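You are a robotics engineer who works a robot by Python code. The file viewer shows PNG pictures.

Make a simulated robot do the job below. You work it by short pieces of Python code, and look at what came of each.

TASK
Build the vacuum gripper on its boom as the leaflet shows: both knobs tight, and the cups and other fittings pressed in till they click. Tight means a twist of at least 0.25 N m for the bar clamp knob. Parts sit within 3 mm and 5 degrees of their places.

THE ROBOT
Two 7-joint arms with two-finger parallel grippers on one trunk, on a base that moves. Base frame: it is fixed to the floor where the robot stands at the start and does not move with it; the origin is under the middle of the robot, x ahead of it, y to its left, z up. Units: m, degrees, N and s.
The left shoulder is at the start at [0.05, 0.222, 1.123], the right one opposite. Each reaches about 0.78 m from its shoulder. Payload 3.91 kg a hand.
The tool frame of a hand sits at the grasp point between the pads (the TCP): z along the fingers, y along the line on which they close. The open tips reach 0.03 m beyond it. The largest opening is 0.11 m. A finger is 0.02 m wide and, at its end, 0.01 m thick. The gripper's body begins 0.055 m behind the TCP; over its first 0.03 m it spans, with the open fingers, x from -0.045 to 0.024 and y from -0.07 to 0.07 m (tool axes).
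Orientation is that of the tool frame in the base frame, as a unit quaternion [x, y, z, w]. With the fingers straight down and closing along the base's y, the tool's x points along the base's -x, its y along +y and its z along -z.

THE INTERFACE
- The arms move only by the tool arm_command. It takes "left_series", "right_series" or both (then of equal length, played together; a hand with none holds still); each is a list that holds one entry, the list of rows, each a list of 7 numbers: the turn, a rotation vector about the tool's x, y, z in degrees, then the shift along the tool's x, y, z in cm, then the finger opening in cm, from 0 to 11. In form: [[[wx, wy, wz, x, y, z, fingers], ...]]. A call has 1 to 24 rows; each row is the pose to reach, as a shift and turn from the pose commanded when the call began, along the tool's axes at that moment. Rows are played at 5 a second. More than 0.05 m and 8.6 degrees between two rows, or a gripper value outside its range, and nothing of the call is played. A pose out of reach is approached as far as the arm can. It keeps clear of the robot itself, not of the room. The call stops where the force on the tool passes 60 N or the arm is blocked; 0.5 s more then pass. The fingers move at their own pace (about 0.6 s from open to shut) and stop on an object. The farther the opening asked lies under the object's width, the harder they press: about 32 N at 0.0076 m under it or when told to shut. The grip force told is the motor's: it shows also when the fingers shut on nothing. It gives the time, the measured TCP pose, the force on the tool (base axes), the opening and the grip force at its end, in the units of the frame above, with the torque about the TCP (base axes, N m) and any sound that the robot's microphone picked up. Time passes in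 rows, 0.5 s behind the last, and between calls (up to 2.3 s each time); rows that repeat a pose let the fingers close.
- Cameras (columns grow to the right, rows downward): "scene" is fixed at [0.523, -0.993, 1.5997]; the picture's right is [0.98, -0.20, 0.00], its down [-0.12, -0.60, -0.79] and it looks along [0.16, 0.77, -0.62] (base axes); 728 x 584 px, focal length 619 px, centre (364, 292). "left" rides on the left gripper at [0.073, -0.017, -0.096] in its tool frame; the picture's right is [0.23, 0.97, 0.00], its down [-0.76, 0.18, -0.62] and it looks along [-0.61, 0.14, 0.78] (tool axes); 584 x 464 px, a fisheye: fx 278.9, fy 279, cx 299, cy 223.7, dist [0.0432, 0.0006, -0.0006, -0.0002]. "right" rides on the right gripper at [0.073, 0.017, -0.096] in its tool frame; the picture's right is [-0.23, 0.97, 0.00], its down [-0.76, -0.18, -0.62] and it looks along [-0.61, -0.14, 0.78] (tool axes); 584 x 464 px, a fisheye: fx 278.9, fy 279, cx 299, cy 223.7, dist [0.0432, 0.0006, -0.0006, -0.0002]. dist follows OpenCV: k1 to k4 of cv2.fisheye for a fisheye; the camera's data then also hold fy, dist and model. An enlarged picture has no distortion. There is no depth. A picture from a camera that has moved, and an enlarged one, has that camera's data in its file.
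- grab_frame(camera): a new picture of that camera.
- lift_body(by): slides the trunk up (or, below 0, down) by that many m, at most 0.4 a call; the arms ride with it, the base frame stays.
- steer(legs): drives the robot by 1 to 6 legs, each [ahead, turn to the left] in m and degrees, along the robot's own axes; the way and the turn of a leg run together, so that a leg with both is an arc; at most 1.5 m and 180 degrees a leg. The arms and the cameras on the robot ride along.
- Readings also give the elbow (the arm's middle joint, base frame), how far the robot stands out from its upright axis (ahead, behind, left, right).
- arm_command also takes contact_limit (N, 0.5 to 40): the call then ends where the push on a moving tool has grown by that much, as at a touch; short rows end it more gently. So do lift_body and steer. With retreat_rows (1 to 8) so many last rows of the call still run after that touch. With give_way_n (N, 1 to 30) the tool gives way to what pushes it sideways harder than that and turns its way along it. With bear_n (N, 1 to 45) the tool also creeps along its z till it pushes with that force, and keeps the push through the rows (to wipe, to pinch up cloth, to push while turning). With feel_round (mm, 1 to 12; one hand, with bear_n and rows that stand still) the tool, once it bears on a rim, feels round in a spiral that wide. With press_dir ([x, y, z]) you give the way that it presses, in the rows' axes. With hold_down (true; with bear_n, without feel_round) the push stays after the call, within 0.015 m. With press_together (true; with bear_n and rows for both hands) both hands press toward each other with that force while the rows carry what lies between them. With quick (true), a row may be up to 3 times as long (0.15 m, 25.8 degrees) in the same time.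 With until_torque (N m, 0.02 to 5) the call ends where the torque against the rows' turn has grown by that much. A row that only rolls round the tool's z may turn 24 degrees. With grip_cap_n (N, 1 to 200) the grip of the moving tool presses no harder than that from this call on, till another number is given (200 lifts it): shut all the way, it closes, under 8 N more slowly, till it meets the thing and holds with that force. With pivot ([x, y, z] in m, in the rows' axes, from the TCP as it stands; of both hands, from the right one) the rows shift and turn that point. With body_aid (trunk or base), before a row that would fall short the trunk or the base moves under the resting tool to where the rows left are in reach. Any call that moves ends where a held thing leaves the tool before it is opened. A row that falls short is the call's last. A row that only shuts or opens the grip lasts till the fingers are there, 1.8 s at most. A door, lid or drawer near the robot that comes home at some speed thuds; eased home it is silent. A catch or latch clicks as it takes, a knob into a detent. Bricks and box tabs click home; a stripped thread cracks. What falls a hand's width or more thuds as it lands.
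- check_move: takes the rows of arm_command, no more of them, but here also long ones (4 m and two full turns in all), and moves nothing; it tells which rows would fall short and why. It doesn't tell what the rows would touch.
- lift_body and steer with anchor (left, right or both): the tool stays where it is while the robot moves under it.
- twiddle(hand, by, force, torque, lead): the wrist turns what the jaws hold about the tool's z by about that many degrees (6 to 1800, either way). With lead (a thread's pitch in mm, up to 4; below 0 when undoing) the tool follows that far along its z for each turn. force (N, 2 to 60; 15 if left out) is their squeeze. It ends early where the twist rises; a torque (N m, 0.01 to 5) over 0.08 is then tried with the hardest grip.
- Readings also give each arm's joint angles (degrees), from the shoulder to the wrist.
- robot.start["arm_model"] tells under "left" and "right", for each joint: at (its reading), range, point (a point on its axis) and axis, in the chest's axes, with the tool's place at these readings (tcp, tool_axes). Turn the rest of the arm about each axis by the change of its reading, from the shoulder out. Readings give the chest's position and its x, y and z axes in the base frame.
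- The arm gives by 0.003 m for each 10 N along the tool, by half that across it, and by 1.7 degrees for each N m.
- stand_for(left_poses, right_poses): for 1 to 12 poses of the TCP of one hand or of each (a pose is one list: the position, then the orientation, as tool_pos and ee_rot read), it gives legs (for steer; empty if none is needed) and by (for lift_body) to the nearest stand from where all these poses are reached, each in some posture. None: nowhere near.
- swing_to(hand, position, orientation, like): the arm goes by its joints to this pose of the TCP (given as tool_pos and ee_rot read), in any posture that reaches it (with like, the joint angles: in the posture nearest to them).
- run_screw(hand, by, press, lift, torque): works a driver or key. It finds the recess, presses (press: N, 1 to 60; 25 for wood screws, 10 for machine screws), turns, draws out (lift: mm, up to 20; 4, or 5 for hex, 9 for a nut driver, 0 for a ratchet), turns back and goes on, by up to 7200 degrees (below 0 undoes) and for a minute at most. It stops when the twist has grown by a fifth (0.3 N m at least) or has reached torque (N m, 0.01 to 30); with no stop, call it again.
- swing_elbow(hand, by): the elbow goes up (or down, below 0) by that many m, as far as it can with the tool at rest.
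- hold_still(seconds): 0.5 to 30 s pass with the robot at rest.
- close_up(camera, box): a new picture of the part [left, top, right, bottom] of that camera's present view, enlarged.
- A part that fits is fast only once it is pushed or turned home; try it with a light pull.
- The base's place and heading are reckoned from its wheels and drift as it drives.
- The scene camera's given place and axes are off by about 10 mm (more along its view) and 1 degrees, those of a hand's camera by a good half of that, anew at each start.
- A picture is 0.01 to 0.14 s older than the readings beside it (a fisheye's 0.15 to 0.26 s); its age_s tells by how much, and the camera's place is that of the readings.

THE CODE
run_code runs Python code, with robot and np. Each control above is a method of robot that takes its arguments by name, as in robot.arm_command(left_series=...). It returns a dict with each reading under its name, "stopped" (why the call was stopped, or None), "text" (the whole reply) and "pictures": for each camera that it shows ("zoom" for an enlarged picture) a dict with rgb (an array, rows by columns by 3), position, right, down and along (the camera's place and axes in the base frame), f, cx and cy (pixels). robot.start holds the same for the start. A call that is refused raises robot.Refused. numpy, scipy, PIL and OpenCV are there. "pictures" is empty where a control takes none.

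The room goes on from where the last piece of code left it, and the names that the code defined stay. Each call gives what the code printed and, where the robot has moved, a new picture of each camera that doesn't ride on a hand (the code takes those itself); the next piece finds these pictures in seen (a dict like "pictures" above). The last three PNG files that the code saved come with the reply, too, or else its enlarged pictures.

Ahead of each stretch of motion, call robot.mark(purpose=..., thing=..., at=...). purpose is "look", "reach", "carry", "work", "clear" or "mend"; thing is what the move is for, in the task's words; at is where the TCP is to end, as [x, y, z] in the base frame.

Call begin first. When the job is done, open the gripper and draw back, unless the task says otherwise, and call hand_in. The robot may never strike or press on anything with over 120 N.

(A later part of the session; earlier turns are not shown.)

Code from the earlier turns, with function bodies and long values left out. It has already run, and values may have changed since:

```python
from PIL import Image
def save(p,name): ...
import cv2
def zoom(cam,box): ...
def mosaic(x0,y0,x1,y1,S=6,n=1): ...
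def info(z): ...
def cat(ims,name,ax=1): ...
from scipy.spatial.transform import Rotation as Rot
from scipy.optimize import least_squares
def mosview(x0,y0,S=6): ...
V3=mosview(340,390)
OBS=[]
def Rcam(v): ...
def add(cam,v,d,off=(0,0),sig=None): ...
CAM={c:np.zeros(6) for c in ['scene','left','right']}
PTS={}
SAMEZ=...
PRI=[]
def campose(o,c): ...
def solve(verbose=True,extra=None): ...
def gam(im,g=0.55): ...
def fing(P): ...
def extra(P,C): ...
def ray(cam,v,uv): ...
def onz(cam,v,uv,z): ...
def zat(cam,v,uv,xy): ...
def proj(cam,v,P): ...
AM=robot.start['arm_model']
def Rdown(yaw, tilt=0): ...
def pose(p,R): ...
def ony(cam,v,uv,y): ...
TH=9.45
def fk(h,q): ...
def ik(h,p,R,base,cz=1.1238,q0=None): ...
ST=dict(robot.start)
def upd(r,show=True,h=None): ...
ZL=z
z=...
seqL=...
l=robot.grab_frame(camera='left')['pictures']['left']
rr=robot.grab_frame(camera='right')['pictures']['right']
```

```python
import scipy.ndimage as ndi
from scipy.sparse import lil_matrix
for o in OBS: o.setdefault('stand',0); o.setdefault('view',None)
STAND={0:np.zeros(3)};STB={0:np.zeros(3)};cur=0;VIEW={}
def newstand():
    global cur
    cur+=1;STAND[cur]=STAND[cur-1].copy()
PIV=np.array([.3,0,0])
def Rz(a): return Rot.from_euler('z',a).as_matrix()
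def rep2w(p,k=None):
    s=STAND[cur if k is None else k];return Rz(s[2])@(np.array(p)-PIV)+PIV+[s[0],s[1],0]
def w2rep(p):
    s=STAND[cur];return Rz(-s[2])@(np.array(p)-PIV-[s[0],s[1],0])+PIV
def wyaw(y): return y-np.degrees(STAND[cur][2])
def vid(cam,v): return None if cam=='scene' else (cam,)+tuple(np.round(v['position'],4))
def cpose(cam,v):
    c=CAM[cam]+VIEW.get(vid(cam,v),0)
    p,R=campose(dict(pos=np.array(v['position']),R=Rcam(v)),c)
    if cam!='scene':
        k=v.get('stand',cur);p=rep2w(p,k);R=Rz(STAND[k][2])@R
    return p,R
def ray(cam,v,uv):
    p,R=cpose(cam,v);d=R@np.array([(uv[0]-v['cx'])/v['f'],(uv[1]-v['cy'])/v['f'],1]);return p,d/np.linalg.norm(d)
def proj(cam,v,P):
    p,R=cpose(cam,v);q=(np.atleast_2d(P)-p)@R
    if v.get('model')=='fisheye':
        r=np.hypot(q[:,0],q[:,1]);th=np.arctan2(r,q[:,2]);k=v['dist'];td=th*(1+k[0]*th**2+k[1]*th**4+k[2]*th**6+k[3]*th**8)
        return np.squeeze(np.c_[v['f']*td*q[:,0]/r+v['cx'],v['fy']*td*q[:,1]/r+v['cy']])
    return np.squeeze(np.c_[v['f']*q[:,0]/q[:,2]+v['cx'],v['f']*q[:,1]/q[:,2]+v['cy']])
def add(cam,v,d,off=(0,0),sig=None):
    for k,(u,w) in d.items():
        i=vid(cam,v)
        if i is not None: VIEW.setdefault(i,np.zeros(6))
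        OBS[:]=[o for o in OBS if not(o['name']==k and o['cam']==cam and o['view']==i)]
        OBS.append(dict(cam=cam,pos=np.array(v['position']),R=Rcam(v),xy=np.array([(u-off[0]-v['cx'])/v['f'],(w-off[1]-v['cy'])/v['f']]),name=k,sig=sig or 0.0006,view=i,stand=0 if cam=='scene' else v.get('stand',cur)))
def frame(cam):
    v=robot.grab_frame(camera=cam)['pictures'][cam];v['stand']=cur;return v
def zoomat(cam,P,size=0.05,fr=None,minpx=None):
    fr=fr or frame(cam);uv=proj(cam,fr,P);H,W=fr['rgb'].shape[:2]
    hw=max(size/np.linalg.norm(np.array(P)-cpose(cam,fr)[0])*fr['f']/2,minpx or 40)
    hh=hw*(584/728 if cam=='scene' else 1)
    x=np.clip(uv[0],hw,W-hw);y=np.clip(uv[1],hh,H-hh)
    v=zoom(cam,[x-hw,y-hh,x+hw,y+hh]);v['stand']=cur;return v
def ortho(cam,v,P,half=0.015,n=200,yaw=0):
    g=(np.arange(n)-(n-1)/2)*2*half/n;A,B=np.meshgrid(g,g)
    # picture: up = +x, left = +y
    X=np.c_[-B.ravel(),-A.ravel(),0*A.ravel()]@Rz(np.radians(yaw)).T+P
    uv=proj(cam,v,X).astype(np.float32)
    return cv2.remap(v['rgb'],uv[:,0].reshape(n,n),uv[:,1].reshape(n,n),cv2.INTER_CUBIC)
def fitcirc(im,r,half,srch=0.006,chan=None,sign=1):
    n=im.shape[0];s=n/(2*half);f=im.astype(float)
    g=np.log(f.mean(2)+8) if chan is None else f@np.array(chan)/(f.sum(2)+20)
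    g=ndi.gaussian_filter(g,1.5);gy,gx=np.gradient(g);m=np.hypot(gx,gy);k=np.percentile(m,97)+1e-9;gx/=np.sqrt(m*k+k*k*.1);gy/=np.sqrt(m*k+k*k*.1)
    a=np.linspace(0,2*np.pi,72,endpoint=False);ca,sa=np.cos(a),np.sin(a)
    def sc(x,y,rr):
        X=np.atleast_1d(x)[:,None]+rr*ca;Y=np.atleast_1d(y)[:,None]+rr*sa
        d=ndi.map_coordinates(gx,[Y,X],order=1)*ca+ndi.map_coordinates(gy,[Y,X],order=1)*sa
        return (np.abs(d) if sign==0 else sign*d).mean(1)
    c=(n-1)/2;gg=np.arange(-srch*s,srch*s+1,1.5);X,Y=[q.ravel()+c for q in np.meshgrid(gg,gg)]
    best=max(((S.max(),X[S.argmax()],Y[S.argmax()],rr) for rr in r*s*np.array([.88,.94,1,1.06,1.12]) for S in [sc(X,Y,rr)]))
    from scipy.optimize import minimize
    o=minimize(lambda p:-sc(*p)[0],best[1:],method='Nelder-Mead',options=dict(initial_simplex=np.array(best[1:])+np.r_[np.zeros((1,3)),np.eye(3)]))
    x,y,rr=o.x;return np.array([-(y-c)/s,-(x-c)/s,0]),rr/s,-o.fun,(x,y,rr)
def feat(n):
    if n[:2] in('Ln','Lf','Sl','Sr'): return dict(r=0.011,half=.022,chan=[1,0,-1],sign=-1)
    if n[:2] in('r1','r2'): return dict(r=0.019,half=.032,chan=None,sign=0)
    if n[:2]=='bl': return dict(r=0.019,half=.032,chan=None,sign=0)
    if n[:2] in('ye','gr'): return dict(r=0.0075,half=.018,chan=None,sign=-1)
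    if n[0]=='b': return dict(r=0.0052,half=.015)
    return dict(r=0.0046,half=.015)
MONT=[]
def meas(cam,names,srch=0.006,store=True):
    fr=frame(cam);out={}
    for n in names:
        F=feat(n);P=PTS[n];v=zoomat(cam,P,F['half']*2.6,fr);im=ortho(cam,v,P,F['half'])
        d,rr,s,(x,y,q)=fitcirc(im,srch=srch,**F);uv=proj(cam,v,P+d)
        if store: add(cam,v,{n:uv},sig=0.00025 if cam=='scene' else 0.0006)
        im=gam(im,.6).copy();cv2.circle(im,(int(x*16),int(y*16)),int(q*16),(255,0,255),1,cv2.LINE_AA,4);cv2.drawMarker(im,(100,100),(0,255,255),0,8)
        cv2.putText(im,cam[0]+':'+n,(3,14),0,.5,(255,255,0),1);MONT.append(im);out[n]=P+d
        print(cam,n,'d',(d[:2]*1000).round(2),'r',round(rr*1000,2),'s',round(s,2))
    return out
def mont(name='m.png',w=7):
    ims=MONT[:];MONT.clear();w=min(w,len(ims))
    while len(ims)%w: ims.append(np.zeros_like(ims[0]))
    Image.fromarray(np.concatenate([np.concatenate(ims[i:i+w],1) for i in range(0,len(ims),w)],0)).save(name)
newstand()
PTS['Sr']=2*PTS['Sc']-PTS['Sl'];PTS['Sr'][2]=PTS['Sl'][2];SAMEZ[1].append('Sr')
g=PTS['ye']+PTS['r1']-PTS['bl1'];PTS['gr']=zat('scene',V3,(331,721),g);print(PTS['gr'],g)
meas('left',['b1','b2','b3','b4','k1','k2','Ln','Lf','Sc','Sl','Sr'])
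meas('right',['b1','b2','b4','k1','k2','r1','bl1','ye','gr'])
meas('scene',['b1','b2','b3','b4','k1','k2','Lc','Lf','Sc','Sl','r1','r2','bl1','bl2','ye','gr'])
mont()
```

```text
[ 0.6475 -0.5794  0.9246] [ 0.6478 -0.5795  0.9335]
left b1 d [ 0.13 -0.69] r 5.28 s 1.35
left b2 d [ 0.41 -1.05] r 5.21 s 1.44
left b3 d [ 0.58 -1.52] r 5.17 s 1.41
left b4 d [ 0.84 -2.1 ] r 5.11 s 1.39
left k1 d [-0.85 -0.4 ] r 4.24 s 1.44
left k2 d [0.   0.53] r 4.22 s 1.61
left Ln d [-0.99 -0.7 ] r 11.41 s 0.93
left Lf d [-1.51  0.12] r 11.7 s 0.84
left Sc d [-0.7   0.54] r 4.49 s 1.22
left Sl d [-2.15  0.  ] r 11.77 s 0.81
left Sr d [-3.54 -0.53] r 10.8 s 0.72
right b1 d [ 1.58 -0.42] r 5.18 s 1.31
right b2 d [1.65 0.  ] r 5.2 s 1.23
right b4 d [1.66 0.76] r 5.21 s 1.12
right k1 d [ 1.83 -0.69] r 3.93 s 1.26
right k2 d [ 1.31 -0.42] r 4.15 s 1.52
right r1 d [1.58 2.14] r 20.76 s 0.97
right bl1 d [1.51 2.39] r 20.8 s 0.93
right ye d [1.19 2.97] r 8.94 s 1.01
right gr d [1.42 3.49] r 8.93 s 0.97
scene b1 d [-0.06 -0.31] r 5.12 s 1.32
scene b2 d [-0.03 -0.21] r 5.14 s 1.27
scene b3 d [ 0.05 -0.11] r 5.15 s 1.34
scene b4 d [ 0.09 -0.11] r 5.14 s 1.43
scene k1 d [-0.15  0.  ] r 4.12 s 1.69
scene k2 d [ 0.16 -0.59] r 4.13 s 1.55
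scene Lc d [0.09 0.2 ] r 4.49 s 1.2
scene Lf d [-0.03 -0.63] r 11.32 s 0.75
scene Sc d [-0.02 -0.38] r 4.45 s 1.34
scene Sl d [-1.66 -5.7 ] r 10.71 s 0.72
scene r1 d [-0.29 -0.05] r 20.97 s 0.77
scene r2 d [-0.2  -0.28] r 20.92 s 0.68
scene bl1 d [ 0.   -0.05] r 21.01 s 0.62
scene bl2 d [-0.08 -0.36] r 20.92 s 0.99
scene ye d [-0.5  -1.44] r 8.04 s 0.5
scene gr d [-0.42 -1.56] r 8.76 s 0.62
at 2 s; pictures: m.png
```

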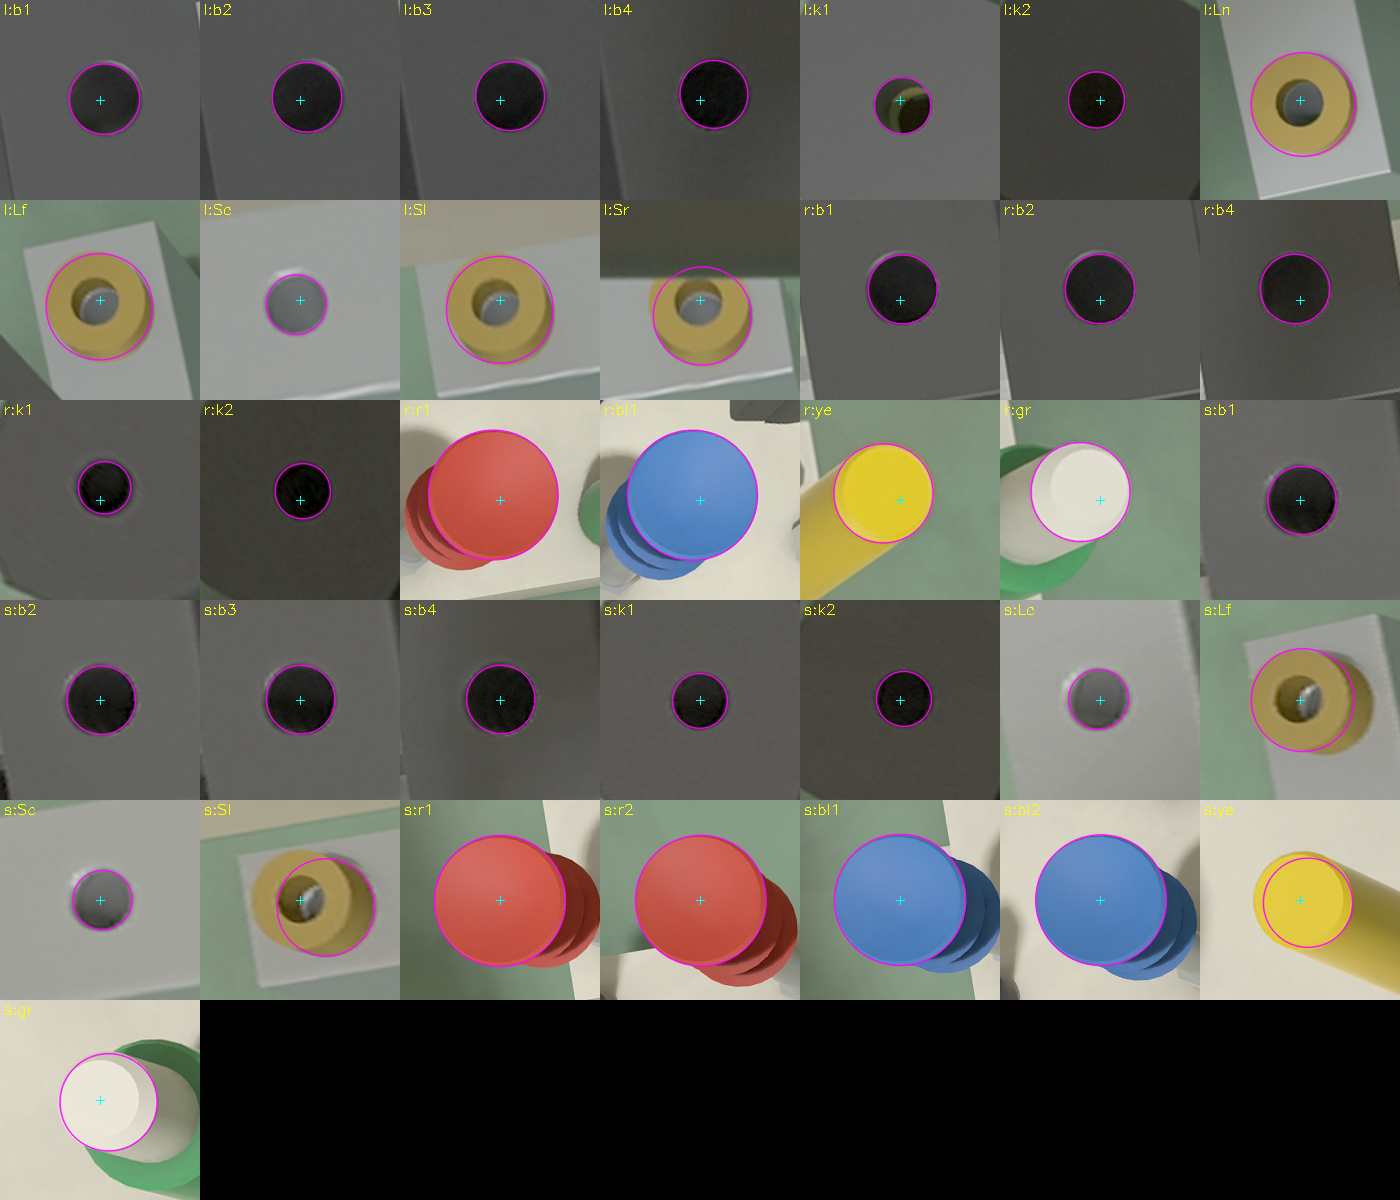

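```python
def feat(n):
    if n[:2] in('Ln','Lf','Sl','Sr','so'): return dict(r=0.0052,half=.015)
    if n[:2] in('r1','r2','bl'): return dict(r=0.021,half=.032,chan=None,sign=0)
    if n[:2] in('ye','gr'): return dict(r=0.0095,half=.018,chan=None,sign=0)
    if n[0]=='b': return dict(r=0.0052,half=.015)
    return dict(r=0.0044,half=.015)
meas('left',['Ln','Lf','Sl','Sr'],srch=.002);meas('scene',['Lf','Sl','ye'],srch=.002);mont()
def extra(P,C):
    q=fing(P);m=q.mean(0)
    d=P['st1']-P['st2'];c=(P['st1']+P['st2'])/2;u=d/np.linalg.norm(d)
    e=[(np.linalg.norm(d)-.36)/.0003]
    for n,s in zip(['b1','b2','b3','b4'],[.105,.035,-.035,-.105]): e+=list((P[n]-c-u*s)[:2]/.0001)
    e+=list((P['Ln']+P['Lf']-2*P['Lc'])[:2]/.0002)+list((P['Sl']+P['Sr']-2*P['Sc'])[:2]/.0002)
    a=(P['p2']-P['r1'])/3;b=P['gr']-P['r1']
    for n,i,j in [('bl1',1,0),('p1',2,0),('ye',1,1),('bl2',2,1),('r2',3,1)]: e+=list((P[n]-P['r1']-i*a-j*b)[:2]/.0003)
    return np.r_[((q-m)/0.0002).ravel(),(m-[0.01,0.055,0.03])/[0.001,0.0005,0.001],e]
def solve(verbose=True):
    names=sorted({o['name'] for o in OBS}); ix={n:i for i,n in enumerate(names)}
    cams=list(CAM);views=[v for v in VIEW if any(o['view']==v for o in OBS)];ks=[k for k in STAND if k>0]
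    x0=np.concatenate([CAM[c] for c in cams]+[VIEW[v] for v in views]+[STAND[k] for k in ks]+[PTS.get(n,np.array([.65,-.1,.85])) for n in names])
    n1=18;n2=n1+6*len(views);nc=n2+3*len(ks);P0=x0[nc:].reshape(-1,3).copy()
    pos=np.array([o['pos'] for o in OBS]);R=np.array([o['R'] for o in OBS]);xy=np.array([o['xy'] for o in OBS]);sg=np.array([o['sig'] for o in OBS])
    ci=np.array([cams.index(o['cam']) for o in OBS]);pi=np.array([ix[o['name']] for o in OBS])
    vi=np.array([0 if o['view'] is None else 1+views.index(o['view']) for o in OBS]);ki=np.array([o['stand'] for o in OBS])
    d=np.c_[xy,np.ones(len(xy))];d/=np.linalg.norm(d,axis=1)[:,None]
    def res(x,split=False):
        C=x[:n1].reshape(-1,6);V=np.r_[np.zeros((1,6)),x[n1:n2].reshape(-1,6)];K=np.r_[np.zeros((1,3)),x[n2:nc].reshape(-1,3)];P=x[nc:].reshape(-1,3)
        k=K[ki];Q=P[pi]-PIV;Q[:,:2]-=k[:,:2];c_,s_=np.cos(k[:,2]),np.sin(k[:,2])
        Q=np.c_[c_*Q[:,0]+s_*Q[:,1],-s_*Q[:,0]+c_*Q[:,1],Q[:,2]]+PIV
        cc=C[ci]+V[vi];dR=Rot.from_rotvec(cc[:,3:]).as_matrix()
        q=np.einsum('nji,nj->ni',R,Q-pos)-cc[:,:3]
        q=np.einsum('nji,nj->ni',dR,q); rng=np.linalg.norm(q,axis=1)
        e=(q/rng[:,None]-d)
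        if split: return e*rng[:,None]
        out=[(e/sg[:,None]).ravel(),(V[1:]/[.0004,.0004,.0004,.0012,.0012,.0012]).ravel(),(np.diff(K,axis=0)/[.005,.005,.015]).ravel()]
        for c,v in zip(cams,C): out.append(v/(np.array([.008,.008,.015,.012,.012,.012])*(1 if c=='scene' else .5)))
        for g in SAMEZ:
            g=[n for n in g if n in ix]
            if len(g)>1:
                z=P[[ix[n] for n in g],2];out.append((z-z.mean())/0.0002)
        for n,p,s,kk in PRI:
            out.append((P[ix[n]]-(Rz(K[kk,2])@(np.array(p)-PIV)+PIV+[K[kk,0],K[kk,1],0]))/s)
        out.append(((P-P0)/1).ravel())
        out.append(extra({n:P[i] for n,i in ix.items()},None))
        return np.concatenate(out)
    s=least_squares(res,x0,loss='soft_l1',f_scale=2,x_scale=0.01,max_nfev=25)
    for i,c in enumerate(cams): CAM[c]=s.x[6*i:6*i+6]
    for i,v in enumerate(views): VIEW[v]=s.x[n1+6*i:n1+6*i+6]
    for i,k in enumerate(ks): STAND[k]=s.x[n2+3*i:n2+3*i+3]
    for n,i in ix.items(): PTS[n]=s.x[nc+3*i:nc+3*i+3]
    sd=np.sqrt(np.diag(np.linalg.inv(s.jac.T@s.jac)))
    e=np.linalg.norm(res(s.x,True),axis=1)*1000
    for c in cams: print(c,(CAM[c][:3]*1000).round(1),np.degrees(CAM[c][3:]).round(2))
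    print('cost',round(s.cost,1),'stands',[(STAND[k]*[1000,1000,57.3]).round(2) for k in ks])
    if verbose:
        for n,i in ix.items():
            if (verbose is True and n[0]!='f') or (verbose is not True and n in verbose): print(n,PTS[n],(sd[nc+3*i:nc+3*i+3]*1000).round(1),e[pi==i].round(1))
solve()
```

```text
left Ln d [-0.61  0.09] r 5.21 s 1.29
left Lf d [-0.34  1.07] r 5.21 s 1.07
left Sl d [-0.61  0.97] r 5.2 s 1.05
left Sr d [-0.67  0.33] r 5.13 s 0.81
scene Lf d [0.19 0.27] r 5.16 s 1.09
scene Sl d [ 0.16 -0.18] r 5.18 s 1.08
scene ye d [-0.12 -0.49] r 8.97 s 1.08
scene [ 4.1 -1.4 -7.2] [ 0.03 -0.16 -0.11]
left [-5.1  2.  -5.7] [-0.18  0.35  0.47]
right [-1.3 -6.3 -8.6] [-0.67  0.66  0.29]
cost 30.6 stands [array([-0.82,  0.61, -0.12])]
Lc [0.7608 0.358  0.878 ] [1.2 1.2 1.8] [0.4 0.5 0.1]
Lf [0.8702 0.3816 0.8812] [1.5 1.4 1.8] [1.  0.1 0. ]
Ln [0.6514 0.3344 0.8813] [1.  1.1 1.8] [0.4 0.3 0.7 0. ]
Sc [0.9711 0.3048 0.8779] [1.7 1.3 1.8] [0.9 0.1 0.1]
Sl [0.9594 0.3759 0.8812] [1.7 1.5 1.8] [1.  0.1 0.1]
Sr [0.9828 0.2338 0.8812] [1.8 1.2 1.8] [0.]
b1 [ 0.6617 -0.0242  1.0006] [0.8 0.6 1.2] [0.  0.2 0. ]
b2 [ 0.6733 -0.0933  1.0006] [0.8 0.6 1.2] [0.  0.1 0. ]
b3 [ 0.6848 -0.1623  1.0006] [0.8 0.6 1.2] [0.2 0.1 0. ]
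b4 [ 0.6963 -0.2313  1.0006] [0.9 0.6 1.2] [0.5 0.3 0.1 0.2 0. ]
bl1 [ 0.7041 -0.4879  0.9393] [1.1 0.9 1.4] [2.3 0.5 0.1 0.1]
bl2 [ 0.7863 -0.5554  0.9393] [1.4 1.  1.5] [0.4 0.  0. ]
bo1 [ 0.6006 -0.0545  0.8768] [1.  1.1 1.6] [0.3 0.3]
bo2 [ 0.629  -0.2219  0.8769] [1.  0.8 1.6] [0.2 0.4 0.2]
gr [ 0.6482 -0.5784  0.9218] [1.1 1.  1.6] [0.2 0.1]
k1 [0.5804 0.1616 0.8806] [0.8 0.7 1.5] [0.3 0.2 0.1 0.1 0.2]
k2 [0.8205 0.1534 0.8805] [1.2 0.9 1.5] [1.1 0.1 0.2 0.1]
lf1 [0.9608 0.0169 1.1389] [287.5 671.4 308.3] [0.]
lf2 [ 1.0296 -0.383   1.1389] [333.  407.  308.3] [0.]
lf3 [0.8275 0.027  0.8631] [1.6 2.3 1.9] [0.]
lf4 [ 0.8987 -0.3867  0.8631] [1.8 1.2 1.9] [0.  0.3 1.9]
p1 [ 0.7732 -0.4763  0.9578] [1.3 0.9 1.5] [0.2 0.1 0.4]
p2 [ 0.8422 -0.4648  0.9578] [1.5 0.9 1.5] [0.2 1.3]
r1 [ 0.635  -0.4995  0.9393] [1.  0.9 1.4] [0.7 0.  0. ]
r2 [ 0.8554 -0.5439  0.9393] [1.6 1.  1.5] [0.2 0.1]
st1 [0.6493 0.0498 1.0146] [0.8 0.6 1.3] [0.2 0.9]
st2 [ 0.7087 -0.3053  1.0146] [0.9 0.6 1.3] [0.3 2.5 0.2]
t1 [ 0.6102 -0.4817  0.8801] [1.1 0.9 1.6] [0.3 2.1 0.4]
t3 [ 0.8802 -0.5617  0.8801] [1.9 1.4 1.7] [0.]
t4 [ 0.6301 -0.6033  0.8801] [1.2 1.3 1.7] [0.]
tc [0.981  0.4784 0.8576] [2.5 4.1 2.4] [0.6 2.2]
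tn [0.3929 0.3809 0.8576] [0.9 1.7 2.4] [0.7 0.1]
tr [ 0.5734 -0.699   0.8576] [1.8 2.7 2.4] [0.]
ye [ 0.7173 -0.5668  0.9321] [1.2 1.  1.5] [0.7 0.3 0. ]
at 2 s; pictures: m.png
```

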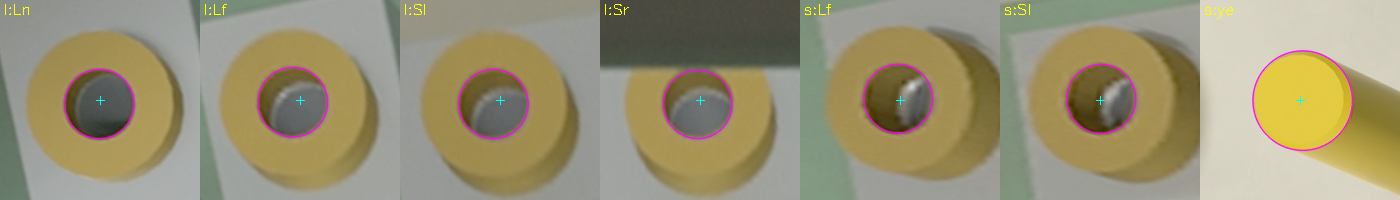

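```python
r=upd(robot.steer(legs=[[0.108,-27]]));newstand()
l=frame('left');rr=frame('right');cat([l,rr],'a.png')
```

```text
t: 7.7 | left_tool_pos: [0.7135, -0.0687, 1.1888] | left_ee_rot: [0.195, 0.981, -0.001, 0.001] | left_wrist_force: [-0.8, -0.2, -0.1] | left_ft_torque: [0.01, 0.02, -0.01] | left_finger_gap: 0.1096 | left_grasp_force: 0.1 | left_joint angles: [123.3, 28.9, -87.0, 86.0, -61.0, 109.9, -116.9] | left_elbow: [0.6765, 0.1986, 1.2717] | right_tool_pos: [0.5314, -0.4317, 1.2431] | right_ee_rot: [0.197, 0.98, 0.0, 0.001] | right_wrist_force: [-0.7, 0.9, 0.1] | right_ft_torque: [0.0, 0.02, 0.01] | right_finger_gap: 0.1101 | right_grasp_force: 0.1 | right_joint angles: [-18.0, 139.5, 43.2, 84.6, 136.6, -105.3, 28.3] | right_elbow: [0.2577, -0.4438, 1.3412] | trunk travel left (down, up): [-0.365, 0.117] | robot x, y, heading: [0.287, -0.0141, -22.9] | stands out: [0.458, 0.293, 0.412, 0.479] | chest position: [0.2879, -0.0168, 1.123] | chest axes: [[0.9231, -0.3845, 0.0], [0.3845, 0.9231, 0.0], [0.0, 0.0, 1.0]] | stops so far: 1 | stopped in leg 1: the robot was blocked (the scanner: something stands in the base's way); the commanded pose is now the measured one
at 8 s; pictures: scene, a.png
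```

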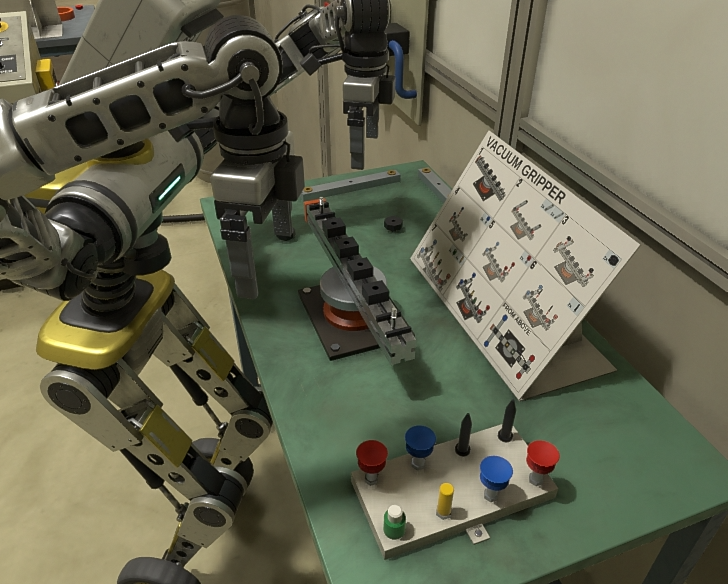

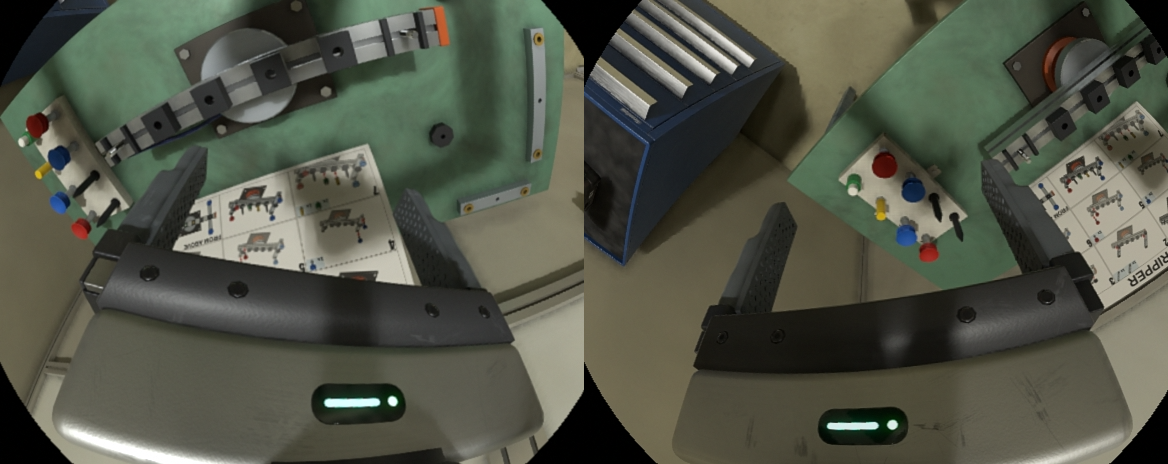

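```python
meas('left',['b1','b2','b3','b4','k2','Ln','Lc','Lf','Sc','Sl','Sr','r1','bl1','bl2'],srch=.008)
meas('right',['b2','b3','b4','r1','bl1','bl2','r2','ye','gr'],srch=.008)
mont();solve()
base=(0.2879,-0.0168,-22.6);q=ST['left_joint angles']
for n,p,y in seqL:
    q,e,el=ik('left',p,Rdown(y),base,q0=q);print(' ',n,q.round(),round(e,1),el.round(2))
```

```text
left b1 d [1.14 0.3 ] r 5.71 s 0.88
left b2 d [1.3  0.48] r 5.74 s 0.76
left b3 d [1.55 0.2 ] r 5.43 s 1.09
left b4 d [1.99 0.41] r 5.24 s 1.22
left k2 d [1.1  0.98] r 4.19 s 1.65
left Ln d [0.22 0.89] r 5.01 s 1.09
left Lc d [0.48 1.23] r 4.45 s 1.24
left Lf d [0.67 1.54] r 5.13 s 1.08
left Sc d [1.1  1.71] r 4.49 s 1.26
left Sl d [0.81 1.75] r 5.15 s 1.1
left Sr d [1.38 1.62] r 5.22 s 1.1
left r1 d [ 2.17 -0.43] r 20.77 s 0.77
left bl1 d [ 2.35 -0.5 ] r 20.85 s 0.94
left bl2 d [ 2.31 -0.23] r 21.35 s 0.57
right b2 d [-0.28  0.06] r 4.97 s 1.17
right b3 d [-0.08  0.38] r 5.18 s 1.39
right b4 d [0.   0.57] r 5.2 s 1.42
right r1 d [0.97 0.59] r 20.89 s 0.98
right bl1 d [0.56 0.77] r 20.8 s 0.96
right bl2 d [0.48 1.44] r 20.82 s 0.66
right r2 d [0.12 1.71] r 20.84 s 0.63
right ye d [0.81 0.98] r 8.94 s 0.93
right gr d [1.46 0.64] r 9.02 s 0.94
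scene [ 4.  -0.9 -7.2] [ 0.07 -0.15 -0.12]
left [-5.1  1.9 -6. ] [-0.23  0.35  0.47]
right [-1.3 -6.3 -9.1] [-0.71  0.65  0.32]
cost 35.0 stands [array([-0.76,  0.46, -0.1 ]), array([-1.42,  0.88, -0.24])]
Lc [0.7609 0.358  0.8786] [1.  1.  1.5] [0.5 0.4 0.1 0. ]
Lf [0.8704 0.3817 0.8819] [1.2 1.2 1.5] [0.9 0.1 0.  0. ]
Ln [0.6514 0.3343 0.8819] [0.9 0.9 1.5] [0.4 0.3 0.5 0.1 0.1]
Sc [0.9714 0.3049 0.8786] [1.4 1.1 1.5] [0.8 0.1 0.  0.1]
Sl [0.9596 0.376  0.8819] [1.4 1.3 1.5] [0.8 0.1 0.1 0. ]
Sr [0.9832 0.2339 0.8819] [1.4 1.  1.5] [0.1 0.1]
b1 [ 0.6618 -0.0242  1.0009] [0.6 0.5 1.1] [0.  0.1 0.1 0.1]
b2 [ 0.6734 -0.0932  1.0009] [0.6 0.5 1.1] [0.  0.1 0.  0.1 0.1]
b3 [ 0.685  -0.1623  1.0009] [0.7 0.5 1.1] [0.2 0.  0.  0.1 0. ]
b4 [ 0.6966 -0.2313  1.0009] [0.7 0.5 1.2] [0.4 0.2 0.1 0.1 0.1 0.2 0.1]
bl1 [ 0.7041 -0.4881  0.9397] [0.9 0.7 1.3] [2.1 0.4 0.1 0.1 0.1 0.1]
bl2 [ 0.7863 -0.5555  0.9397] [1.1 0.8 1.3] [0.3 0.1 0.1 0.2 0.1]
bo1 [ 0.6009 -0.0545  0.8771] [0.9 1.  1.4] [0.2 0.2]
bo2 [ 0.6292 -0.2219  0.8772] [0.9 0.8 1.4] [0.2 0.3 0.2]
gr [ 0.6483 -0.5786  0.9224] [0.9 0.8 1.4] [0.1 0.1 0.2]
k1 [0.5806 0.1615 0.8811] [0.7 0.6 1.3] [0.2 0.3 0.1 0.1 0.2]
k2 [0.8208 0.1535 0.881 ] [1.  0.8 1.3] [1.  0.1 0.3 0.  0. ]
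lf1 [0.961  0.0171 1.1392] [287.7 671.7 307.8] [0.]
lf2 [ 1.0296 -0.3831  1.1392] [333.  407.  307.8] [0.]
lf3 [0.8277 0.0269 0.8637] [1.4 2.2 1.7] [0.]
lf4 [ 0.8987 -0.3869  0.8637] [1.5 1.  1.7] [0.1 0.2 1.9]
p1 [ 0.7732 -0.4764  0.9582] [1.1 0.8 1.4] [0.2 0.2 0.4]
p2 [ 0.8422 -0.4649  0.9582] [1.2 0.8 1.4] [0.2 1.3]
r1 [ 0.6351 -0.4996  0.9397] [0.8 0.7 1.3] [0.6 0.  0.  0.1 0. ]
r2 [ 0.8554 -0.544   0.9396] [1.3 0.9 1.3] [0.2 0.1 0.1]
st1 [0.6494 0.0498 1.0149] [0.6 0.5 1.2] [0.2 0.9]
st2 [ 0.7089 -0.3053  1.0149] [0.8 0.5 1.2] [0.4 2.4 0.3]
t1 [ 0.6103 -0.4818  0.8803] [0.9 0.8 1.5] [0.3 2.1 0.3]
t3 [ 0.8803 -0.5617  0.8803] [1.6 1.2 1.5] [0.]
t4 [ 0.6303 -0.6033  0.8803] [1.1 1.1 1.5] [0.]
tc [0.9814 0.4787 0.8582] [2.2 3.8 2.1] [0.6 2.1]
tn [0.393  0.3808 0.8582] [0.7 1.5 2.1] [0.5 0.1]
tr [ 0.5732 -0.6989  0.8582] [1.6 2.3 2.1] [0.]
ye [ 0.7173 -0.567   0.9326] [1.  0.8 1.4] [0.7 0.2 0.1 0.1]
  Lup [ 112.  101.  -95.  103.  -90.  107. -143.] 0.0 [0.5  0.46 1.11]
  L [ 105.  103. -109.  104.  -94.   87. -144.] 0.0 [0.49 0.46 1.1 ]
  s1up [127.  57. -99. 127. -60.  96. -78.] 0.0 [0.64 0.33 1.23]
  s1 [ 121.   59. -104.  132.  -70.   89.  -76.] 0.0 [0.65 0.34 1.21]
  mid [ 122.   68. -110.   89.  -79.  100.  -84.] 0.0 [0.63 0.37 1.19]
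  Sup [ 101.   53. -111.   37.  -76.   88.  -76.] 0.0 [0.68 0.31 1.15]
  S [  93.   53. -111.   36.  -74.   81.  -76.] 0.0 [0.69 0.3  1.13]
  mid [123.  62. -98. 108. -68. 105. -55.] 0.0 [0.64 0.35 1.21]
  s2up [110. -19. -95.  31. -70. 100. -96.] 0.0 [ 0.61 -0.04  1.21]
  s2 [104. -16. -98.  41. -72.  93. -92.] 0.0 [ 0.63 -0.03  1.19]
  k2 [ 100.   68. -110.  101.  -88.   79. -110.] 0.0 [0.64 0.37 1.14]
  s2 [110. -20. -96.  31. -69.  99. -46.] 0.0 [ 0.61 -0.04  1.22]
at 8 s; pictures: m.png
```

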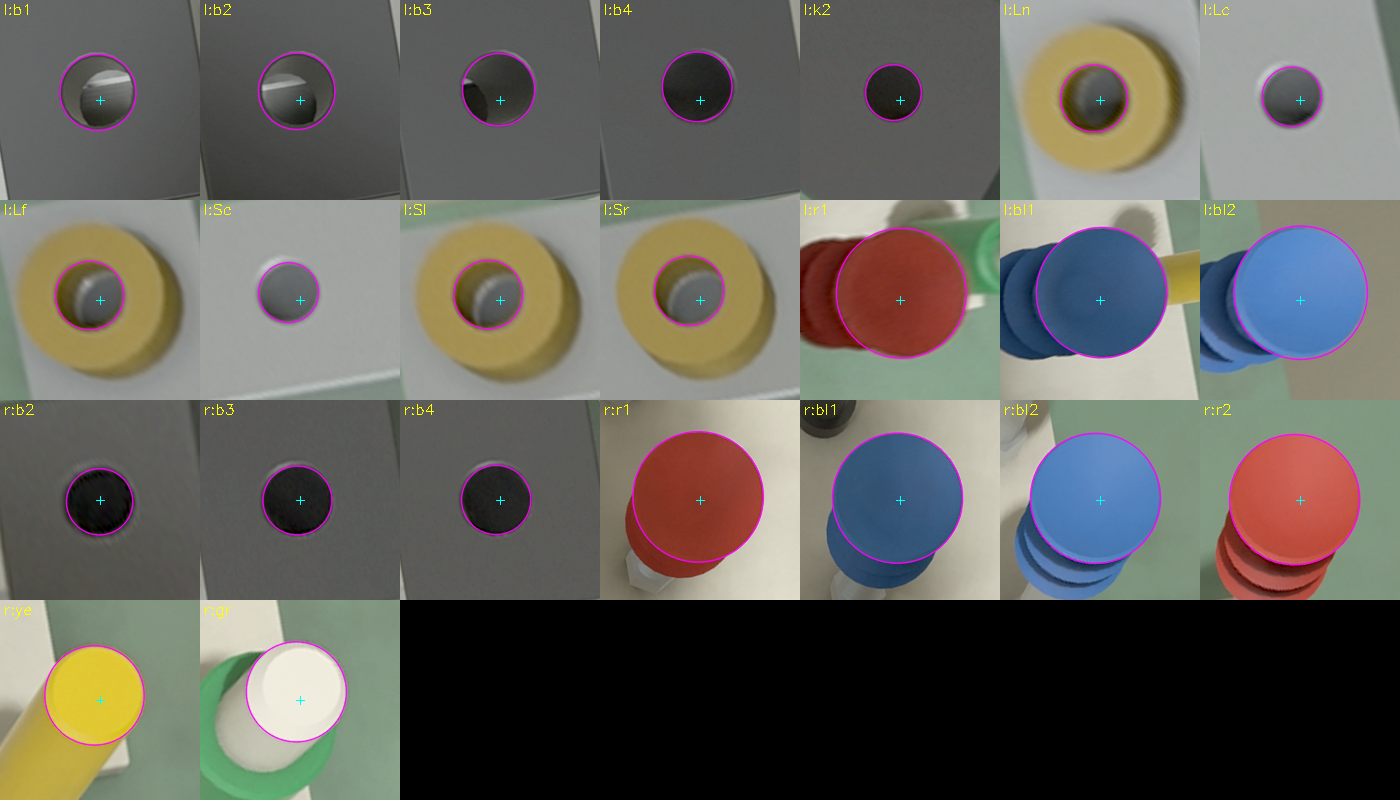

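```python
from scipy.spatial.transform import Slerp
CMD={};GAP={'left':11.,'right':11.}
def mpose(h): return np.array(ST[h+'_tool_pos'],float),Rot.from_quat(ST[h+'_ee_rot'])
def wpose(h):
    p,R=mpose(h);return rep2w(p),Rot.from_euler('z',STAND[cur][2])*R
def ypr(h):
    R=wpose(h)[1].as_matrix();return np.degrees(np.arctan2(-R[0,1],R[1,1])).round(2),np.degrees(R[:2,2]).round(2)
def sync(h): CMD[h]=mpose(h)
sync('left');sync('right')
def torows(h,poses,gaps):
    p0,R0=CMD[h]
    return [[float(x) for x in np.r_[(R0.inv()*R).as_rotvec(degrees=True),R0.inv().apply(p-p0)*100,g]] for (p,R),g in zip(poses,gaps)]
def brief(h,r):
    extra_=[l for l in r['text'].split('\n') if not any(l.startswith(s) for s in ['left_','right_','chest','stands','trunk','robot x','t:'])]
    print('t',ST['t'],'W',wpose(h)[0],'yaw,lean',*ypr(h),'F',ST[h+'_wrist_force'],'T',ST[h+'_ft_torque'],'gap',ST[h+'_finger_gap'],ST[h+'_grasp_force'],'q',np.round(ST[h+'_joint angles']),'cz',ST['chest position'][2],extra_)
def play(h,poses,gaps,check=False,**kw):
    rows=torows(h,poses,gaps)
    if check: 
        r=robot.check_move(**{h+'_series':[rows]});print(r['text']);return r
    r=robot.arm_command(**{h+'_series':[rows]},**kw);upd(r,False)
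    if r['stopped'] or any(k in kw for k in('bear_n','give_way_n')): sync(h)
    else: CMD[h]=poses[-1]
    GAP[h]=gaps[-1];brief(h,r);return r
def plan(h,wps,R1=None,gap=None,v=0.22,w=38,rad=0.04,rspan=(0,1),gspan=(0,.7),nmin=2):
    p0,R0=CMD[h];P=[p0]+[w2rep(p) for p in wps]
    R1=R0 if R1 is None else Rot.from_euler('z',-STAND[cur][2])*R1
    D=[P[0]]
    for i in range(1,len(P)-1):
        a,b=P[i-1]-P[i],P[i+1]-P[i];la,lb=np.linalg.norm(a),np.linalg.norm(b)
        rr=rad[i-1] if np.ndim(rad) else rad
        A=P[i]+a/la*min(rr,la*(.5 if i>1 else .99));B=P[i]+b/lb*min(rr,lb*(.5 if i<len(P)-2 else .99))
        D+=[(1-t)**2*A+2*t*(1-t)*P[i]+t*t*B for t in np.linspace(0,1,12)]
    D=np.array(D+[P[-1]]);s=np.r_[0,np.cumsum(np.linalg.norm(np.diff(D,axis=0),axis=1)+1e-9)];L=s[-1]
    rv=(R0.inv()*R1).as_rotvec()
    def mk(n):
        t=np.linspace(0,1,201);vel=np.minimum(1,np.minimum(t/.2+.25,(1-t)/.3+.12));c=np.r_[0,np.cumsum(vel[1:])];f=np.interp(np.arange(1,n+1)/n,t,c/c[-1])
        fr=np.clip((f-rspan[0])/(rspan[1]-rspan[0]),0,1)
        return f,fr
    for n in range(nmin,100):
        f,fr=mk(n)
        if np.diff(np.r_[0,f]).max()*L<=min(v/5,.049) and np.diff(np.r_[0,fr]).max()*np.degrees(np.linalg.norm(rv))<=min(w/5,8.5): break
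    poses=[(np.array([np.interp(x*L,s,D[:,k]) for k in range(3)]),R0*Rot.from_rotvec(rv*y)) for x,y in zip(f,fr)]
    g0=GAP[h];g1=g0 if gap is None else gap
    return poses,list(g0+(g1-g0)*np.clip((f-gspan[0])/(gspan[1]-gspan[0]),0,1))
def go(h,wps,R1=None,check=False,opts={},**k):
    poses,gaps=plan(h,wps,R1,**k);print('rows',len(poses))
    if check:
        i=np.unique(np.linspace(0,len(poses)-1,min(24,len(poses))).round().astype(int));return play(h,[poses[j] for j in i],[gaps[j] for j in i],check=True)
    for i in range(0,len(poses),24):
        r=play(h,poses[i:i+24],gaps[i:i+24],**opts)
        if r['stopped']: break
    return r
def grip(h,g,n=1,**kw): return play(h,[CMD[h]]*n,[g]*n,**kw)
def up(p,dz): return np.array(p)+[0,0,dz]
def atz(p,z): return np.array([p[0],p[1],z])
def mark(purpose,thing,p): robot.mark(purpose=purpose,thing=thing,at=[float(x) for x in w2rep(p)])
d=PTS['Lf']-PTS['Ln'];yL=np.degrees(np.arctan2(d[1],d[0]));d=PTS['st1']-PTS['st2'];TH=np.degrees(np.arctan2(d[1],d[0]))-90;print(yL,TH)
wp=[[.755,.33,1.07],atz(PTS['Lc'],.945)]
c=go('left',wp,Rdown(yL),gap=5.5,rad=.1,check=True)
```

```text
12.198260396932124 9.519503102022796
rows 15
left hand would fall short: row 10, 11, 12, 13, 14 (row 10: joint 1, 6 at its end (1 is at the shoulder); short by 0.043 m and 3.0 degrees; another posture of the arm reaches the last pose; with body_aid the robot looks for a place from which the rows are in reach)
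at 8 s; pictures: scene
```

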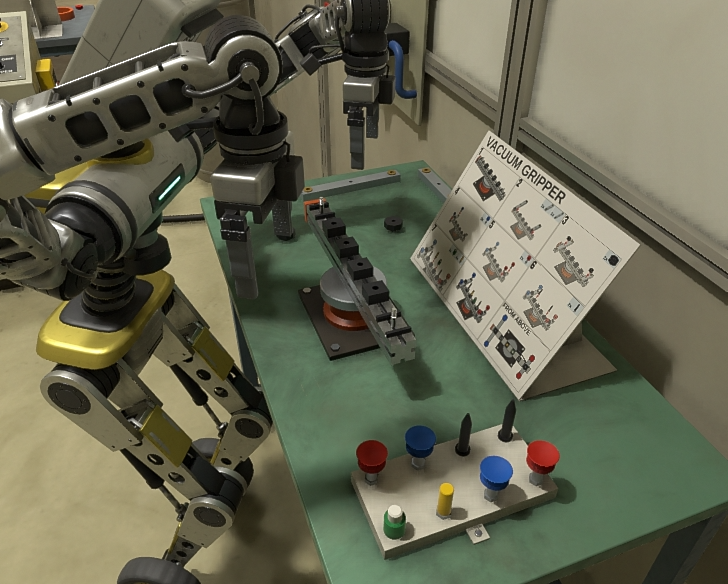

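```python
def ok(c): return 'short' not in c['text']
def gook(h,wps,R1=None,**k):
    if ok(go(h,wps,R1,check=True,**k)): return go(h,wps,R1,**k)
    raise RuntimeError('falls short')
wp=[[.76,.16,.99],atz(PTS['Lc'],.945)]
mark('reach','long cross bar',up(PTS['Lc'],.02))
gook('left',wp,Rdown(yL),gap=5.5,rad=.1)
meas('left',['Ln','Lc','Lf','k1','k2'],store=False);mont();save(frame('left'),'a.png')
```

```text
rows 14
every row is in reach
rows 14
t 10.9 W [0.762  0.3593 0.9444] yaw,lean 11.94 [0.09 0.24] F [0.2, 0.1, 0.5] T [-0.02, 0.02, 0.0] gap 0.0548 0.1 q [ 116.  104. -108.  104.  -94.   98. -144.] cz 1.1229 ["left joints allow a turn about the tool's z of: [20.0, -310.0]", 'stops so far: 1']
left Ln d [ 7.73 13.87] r 0.61 s 5.36
left Lc d [ 1.25 -0.04] r 4.69 s 1.42
left Lf d [ 1.03 -0.15] r 4.85 s 0.47
left k1 d [6. 6.] r 4.93 s 0.0
left k2 d [ 1.14 -0.36] r 4.23 s 1.88
at 11 s; pictures: scene, m.png, a.png
```

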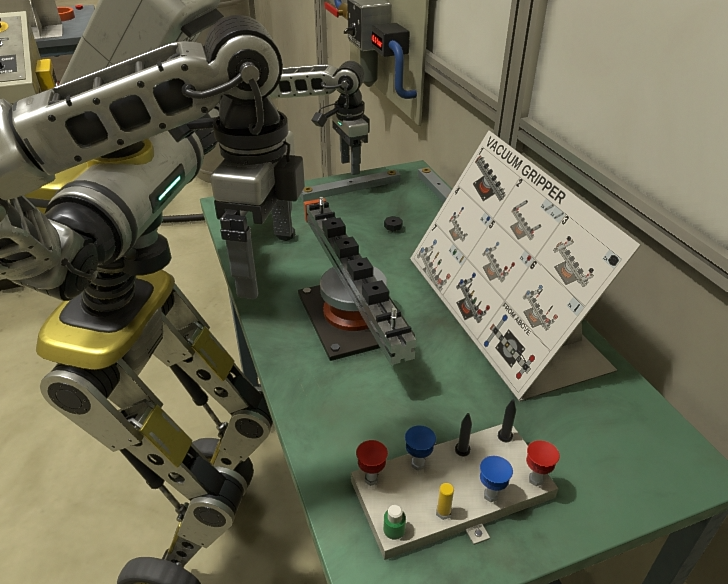

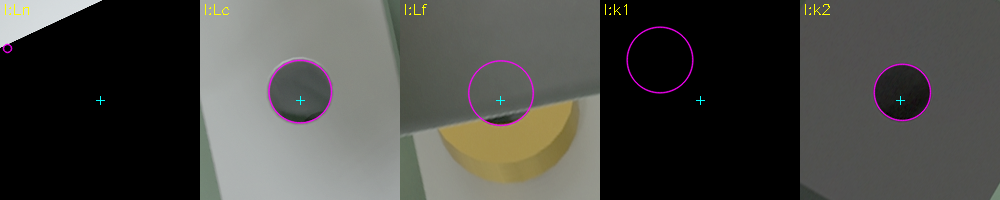

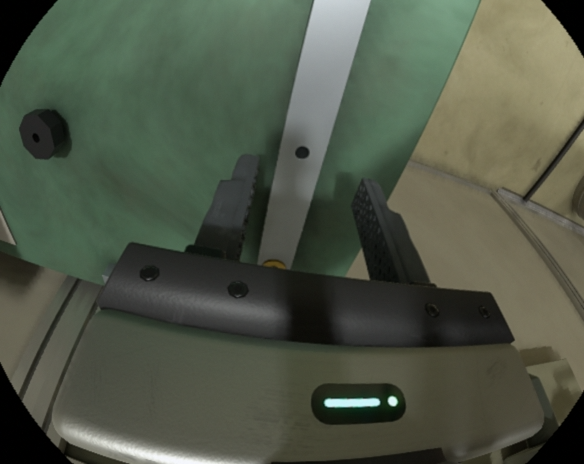

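```python
meas('left',['Lc','k2']);MONT.clear();solve(['Lc','st1','k2'])
err=wpose('left')[0]-rep2w(CMD['left'][0]);print(err)
tgt=up(PTS['Lc'],.0200);tgt[:2]-=err[:2]*.5
go('left',[tgt],Rdown(yL),v=.1)
grip('left',0,2)
def intool(h,P): p,R=wpose(h);return R.inv().apply(np.array(P)-p)
m=meas('left',['Lc'],store=False);mont();print(intool('left',m['Lc'])*1000)
save(zoomat('scene',PTS['Lc'],.3),'b.png');save(frame('left'),'a.png')
```

```text
left Lc d [ 1.25 -0.04] r 4.69 s 1.42
left k2 d [ 1.14 -0.36] r 4.23 s 1.89
scene [ 3.5 -0.7 -7.3] [ 0.08 -0.12 -0.12]
left [-5.   1.8 -6. ] [-0.26  0.33  0.5 ]
right [-1.3 -6.3 -9.1] [-0.71  0.64  0.35]
cost 35.7 stands [array([-0.78,  0.33, -0.1 ]), array([-1.77,  0.54, -0.2 ])]
Lc [0.7613 0.3578 0.8788] [0.9 0.7 1.4] [0.5 0.4 0.1 0.  0. ]
k2 [0.821  0.1534 0.8811] [0.8 0.7 1.2] [0.9 0.1 0.3 0.  0.1 0. ]
st1 [0.6495 0.0497 1.015 ] [0.6 0.5 1.2] [0.2 0.9]
[ 0.001   0.0013 -0.0006]
rows 3
t 12.0 W [0.7607 0.359  0.8995] yaw,lean 11.97 [0.2  0.25] F [0.3, 0.6, 0.3] T [0.0, 0.02, 0.0] gap 0.0548 0.2 q [ 115.  104. -116.  104.  -96.   90. -144.] cz 1.1228 ["left joints allow a turn about the tool's z of: [20.0, -310.0]", 'stops so far: 1']
t 12.7 W [0.7607 0.3591 0.8996] yaw,lean 11.97 [0.19 0.37] F [0.1, 0.7, 0.2] T [0.07, 0.04, 0.0] gap 0.0296 31.8 q [ 115.  104. -116.  104.  -96.   90. -144.] cz 1.1228 ["left joints allow a turn about the tool's z of: [20.0, -310.0]", 'stops so far: 1']
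left Lc d [-0.15  1.55] r 4.67 s 1.26
[-0.3885  0.093  20.8115]
at 13 s; pictures: scene, m.png, b.png, a.png
```

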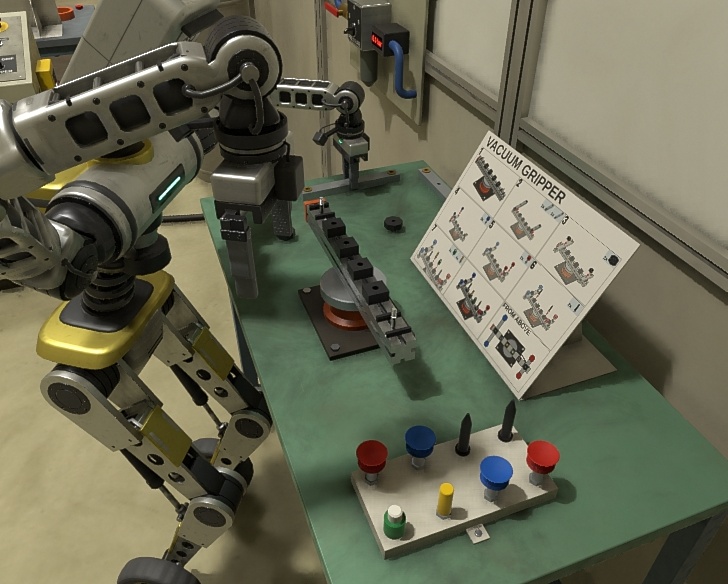

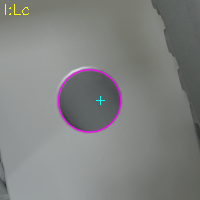

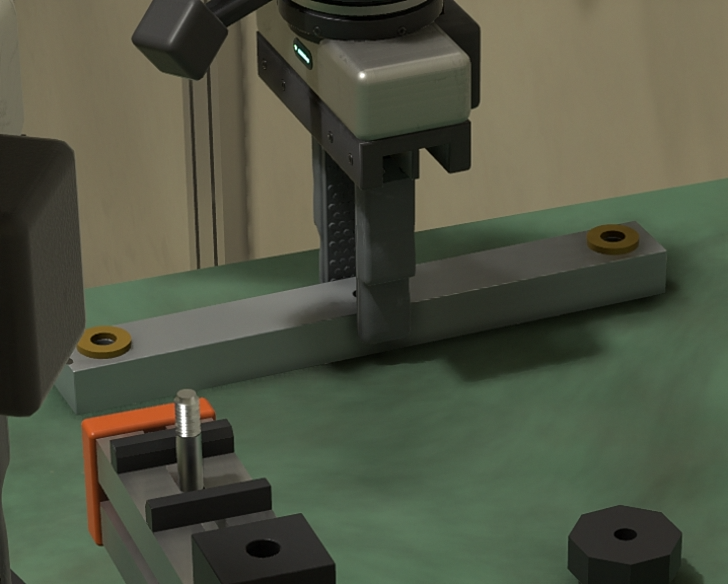

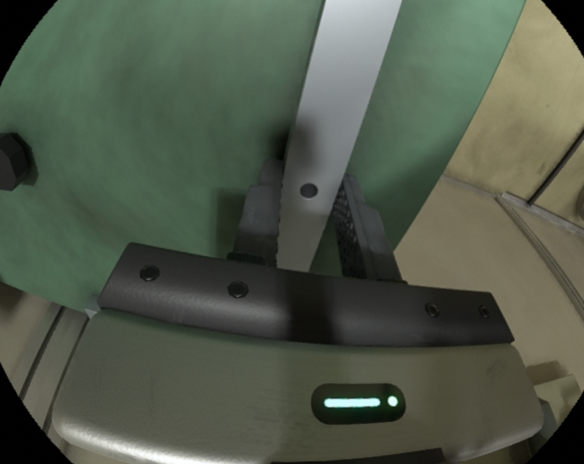

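```python
HL=intool('left',m['Lc'])
def tcp_for(P,R,off): return np.array(P)-R.apply(off)
R1=Rdown(TH);seat=tcp_for(atz(PTS['st1'],PTS['b1'][2]),R1,HL)
mark('carry','long cross bar',seat)
gook('left',[atz(wpose('left')[0],.97),[.68,.14,1.072],atz(seat,1.066)],R1,rad=.06,v=.18)
def heldhole(h,off,r=.0045,half=.015,**k):
    p,R=wpose(h);P=p+R.apply(off);v=zoomat(h,P,half*2.6);im=ortho(h,v,P,half);d,rr,s,(x,y,q)=fitcirc(im,r,half,**k)
    im=gam(im,.6).copy();cv2.circle(im,(int(x*16),int(y*16)),int(q*16),(255,0,255),1,cv2.LINE_AA,4);cv2.drawMarker(im,(100,100),(0,255,255),0,8);MONT.append(im)
    o=intool(h,P+d);print('held',(o*1000).round(2),'r',round(rr*1000,2),'s',round(s,2));return o
heldhole('left',HL);meas('left',['b1','b2','k2'],store=False);mont()
save(zoomat('scene',PTS['st1'],.3),'b.png');save(frame('left'),'a.png')
```

```text
rows 14
every row is in reach
rows 14
t 16.0 W [0.6481 0.0506 1.066 ] yaw,lean 9.89 [-0.13  0.22] F [-0.4, -0.3, -5.0] T [0.02, -0.01, -0.02] gap 0.0297 32.2 q [125.  58. -99. 128. -62.  96. -78.] cz 1.1227 ["left joints allow a turn about the tool's z of: [100.0, -260.0]", 'stops so far: 1']
held [-0.79  0.83 20.81] r 4.71 s 1.18
left b1 d [ 0.57 -0.15] r 5.25 s 1.26
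left b2 d [ 0.59 -0.25] r 5.21 s 1.43
left k2 d [-0.57 -0.57] r 4.11 s 0.92
at 16 s; pictures: scene, m.png, b.png, a.png
```

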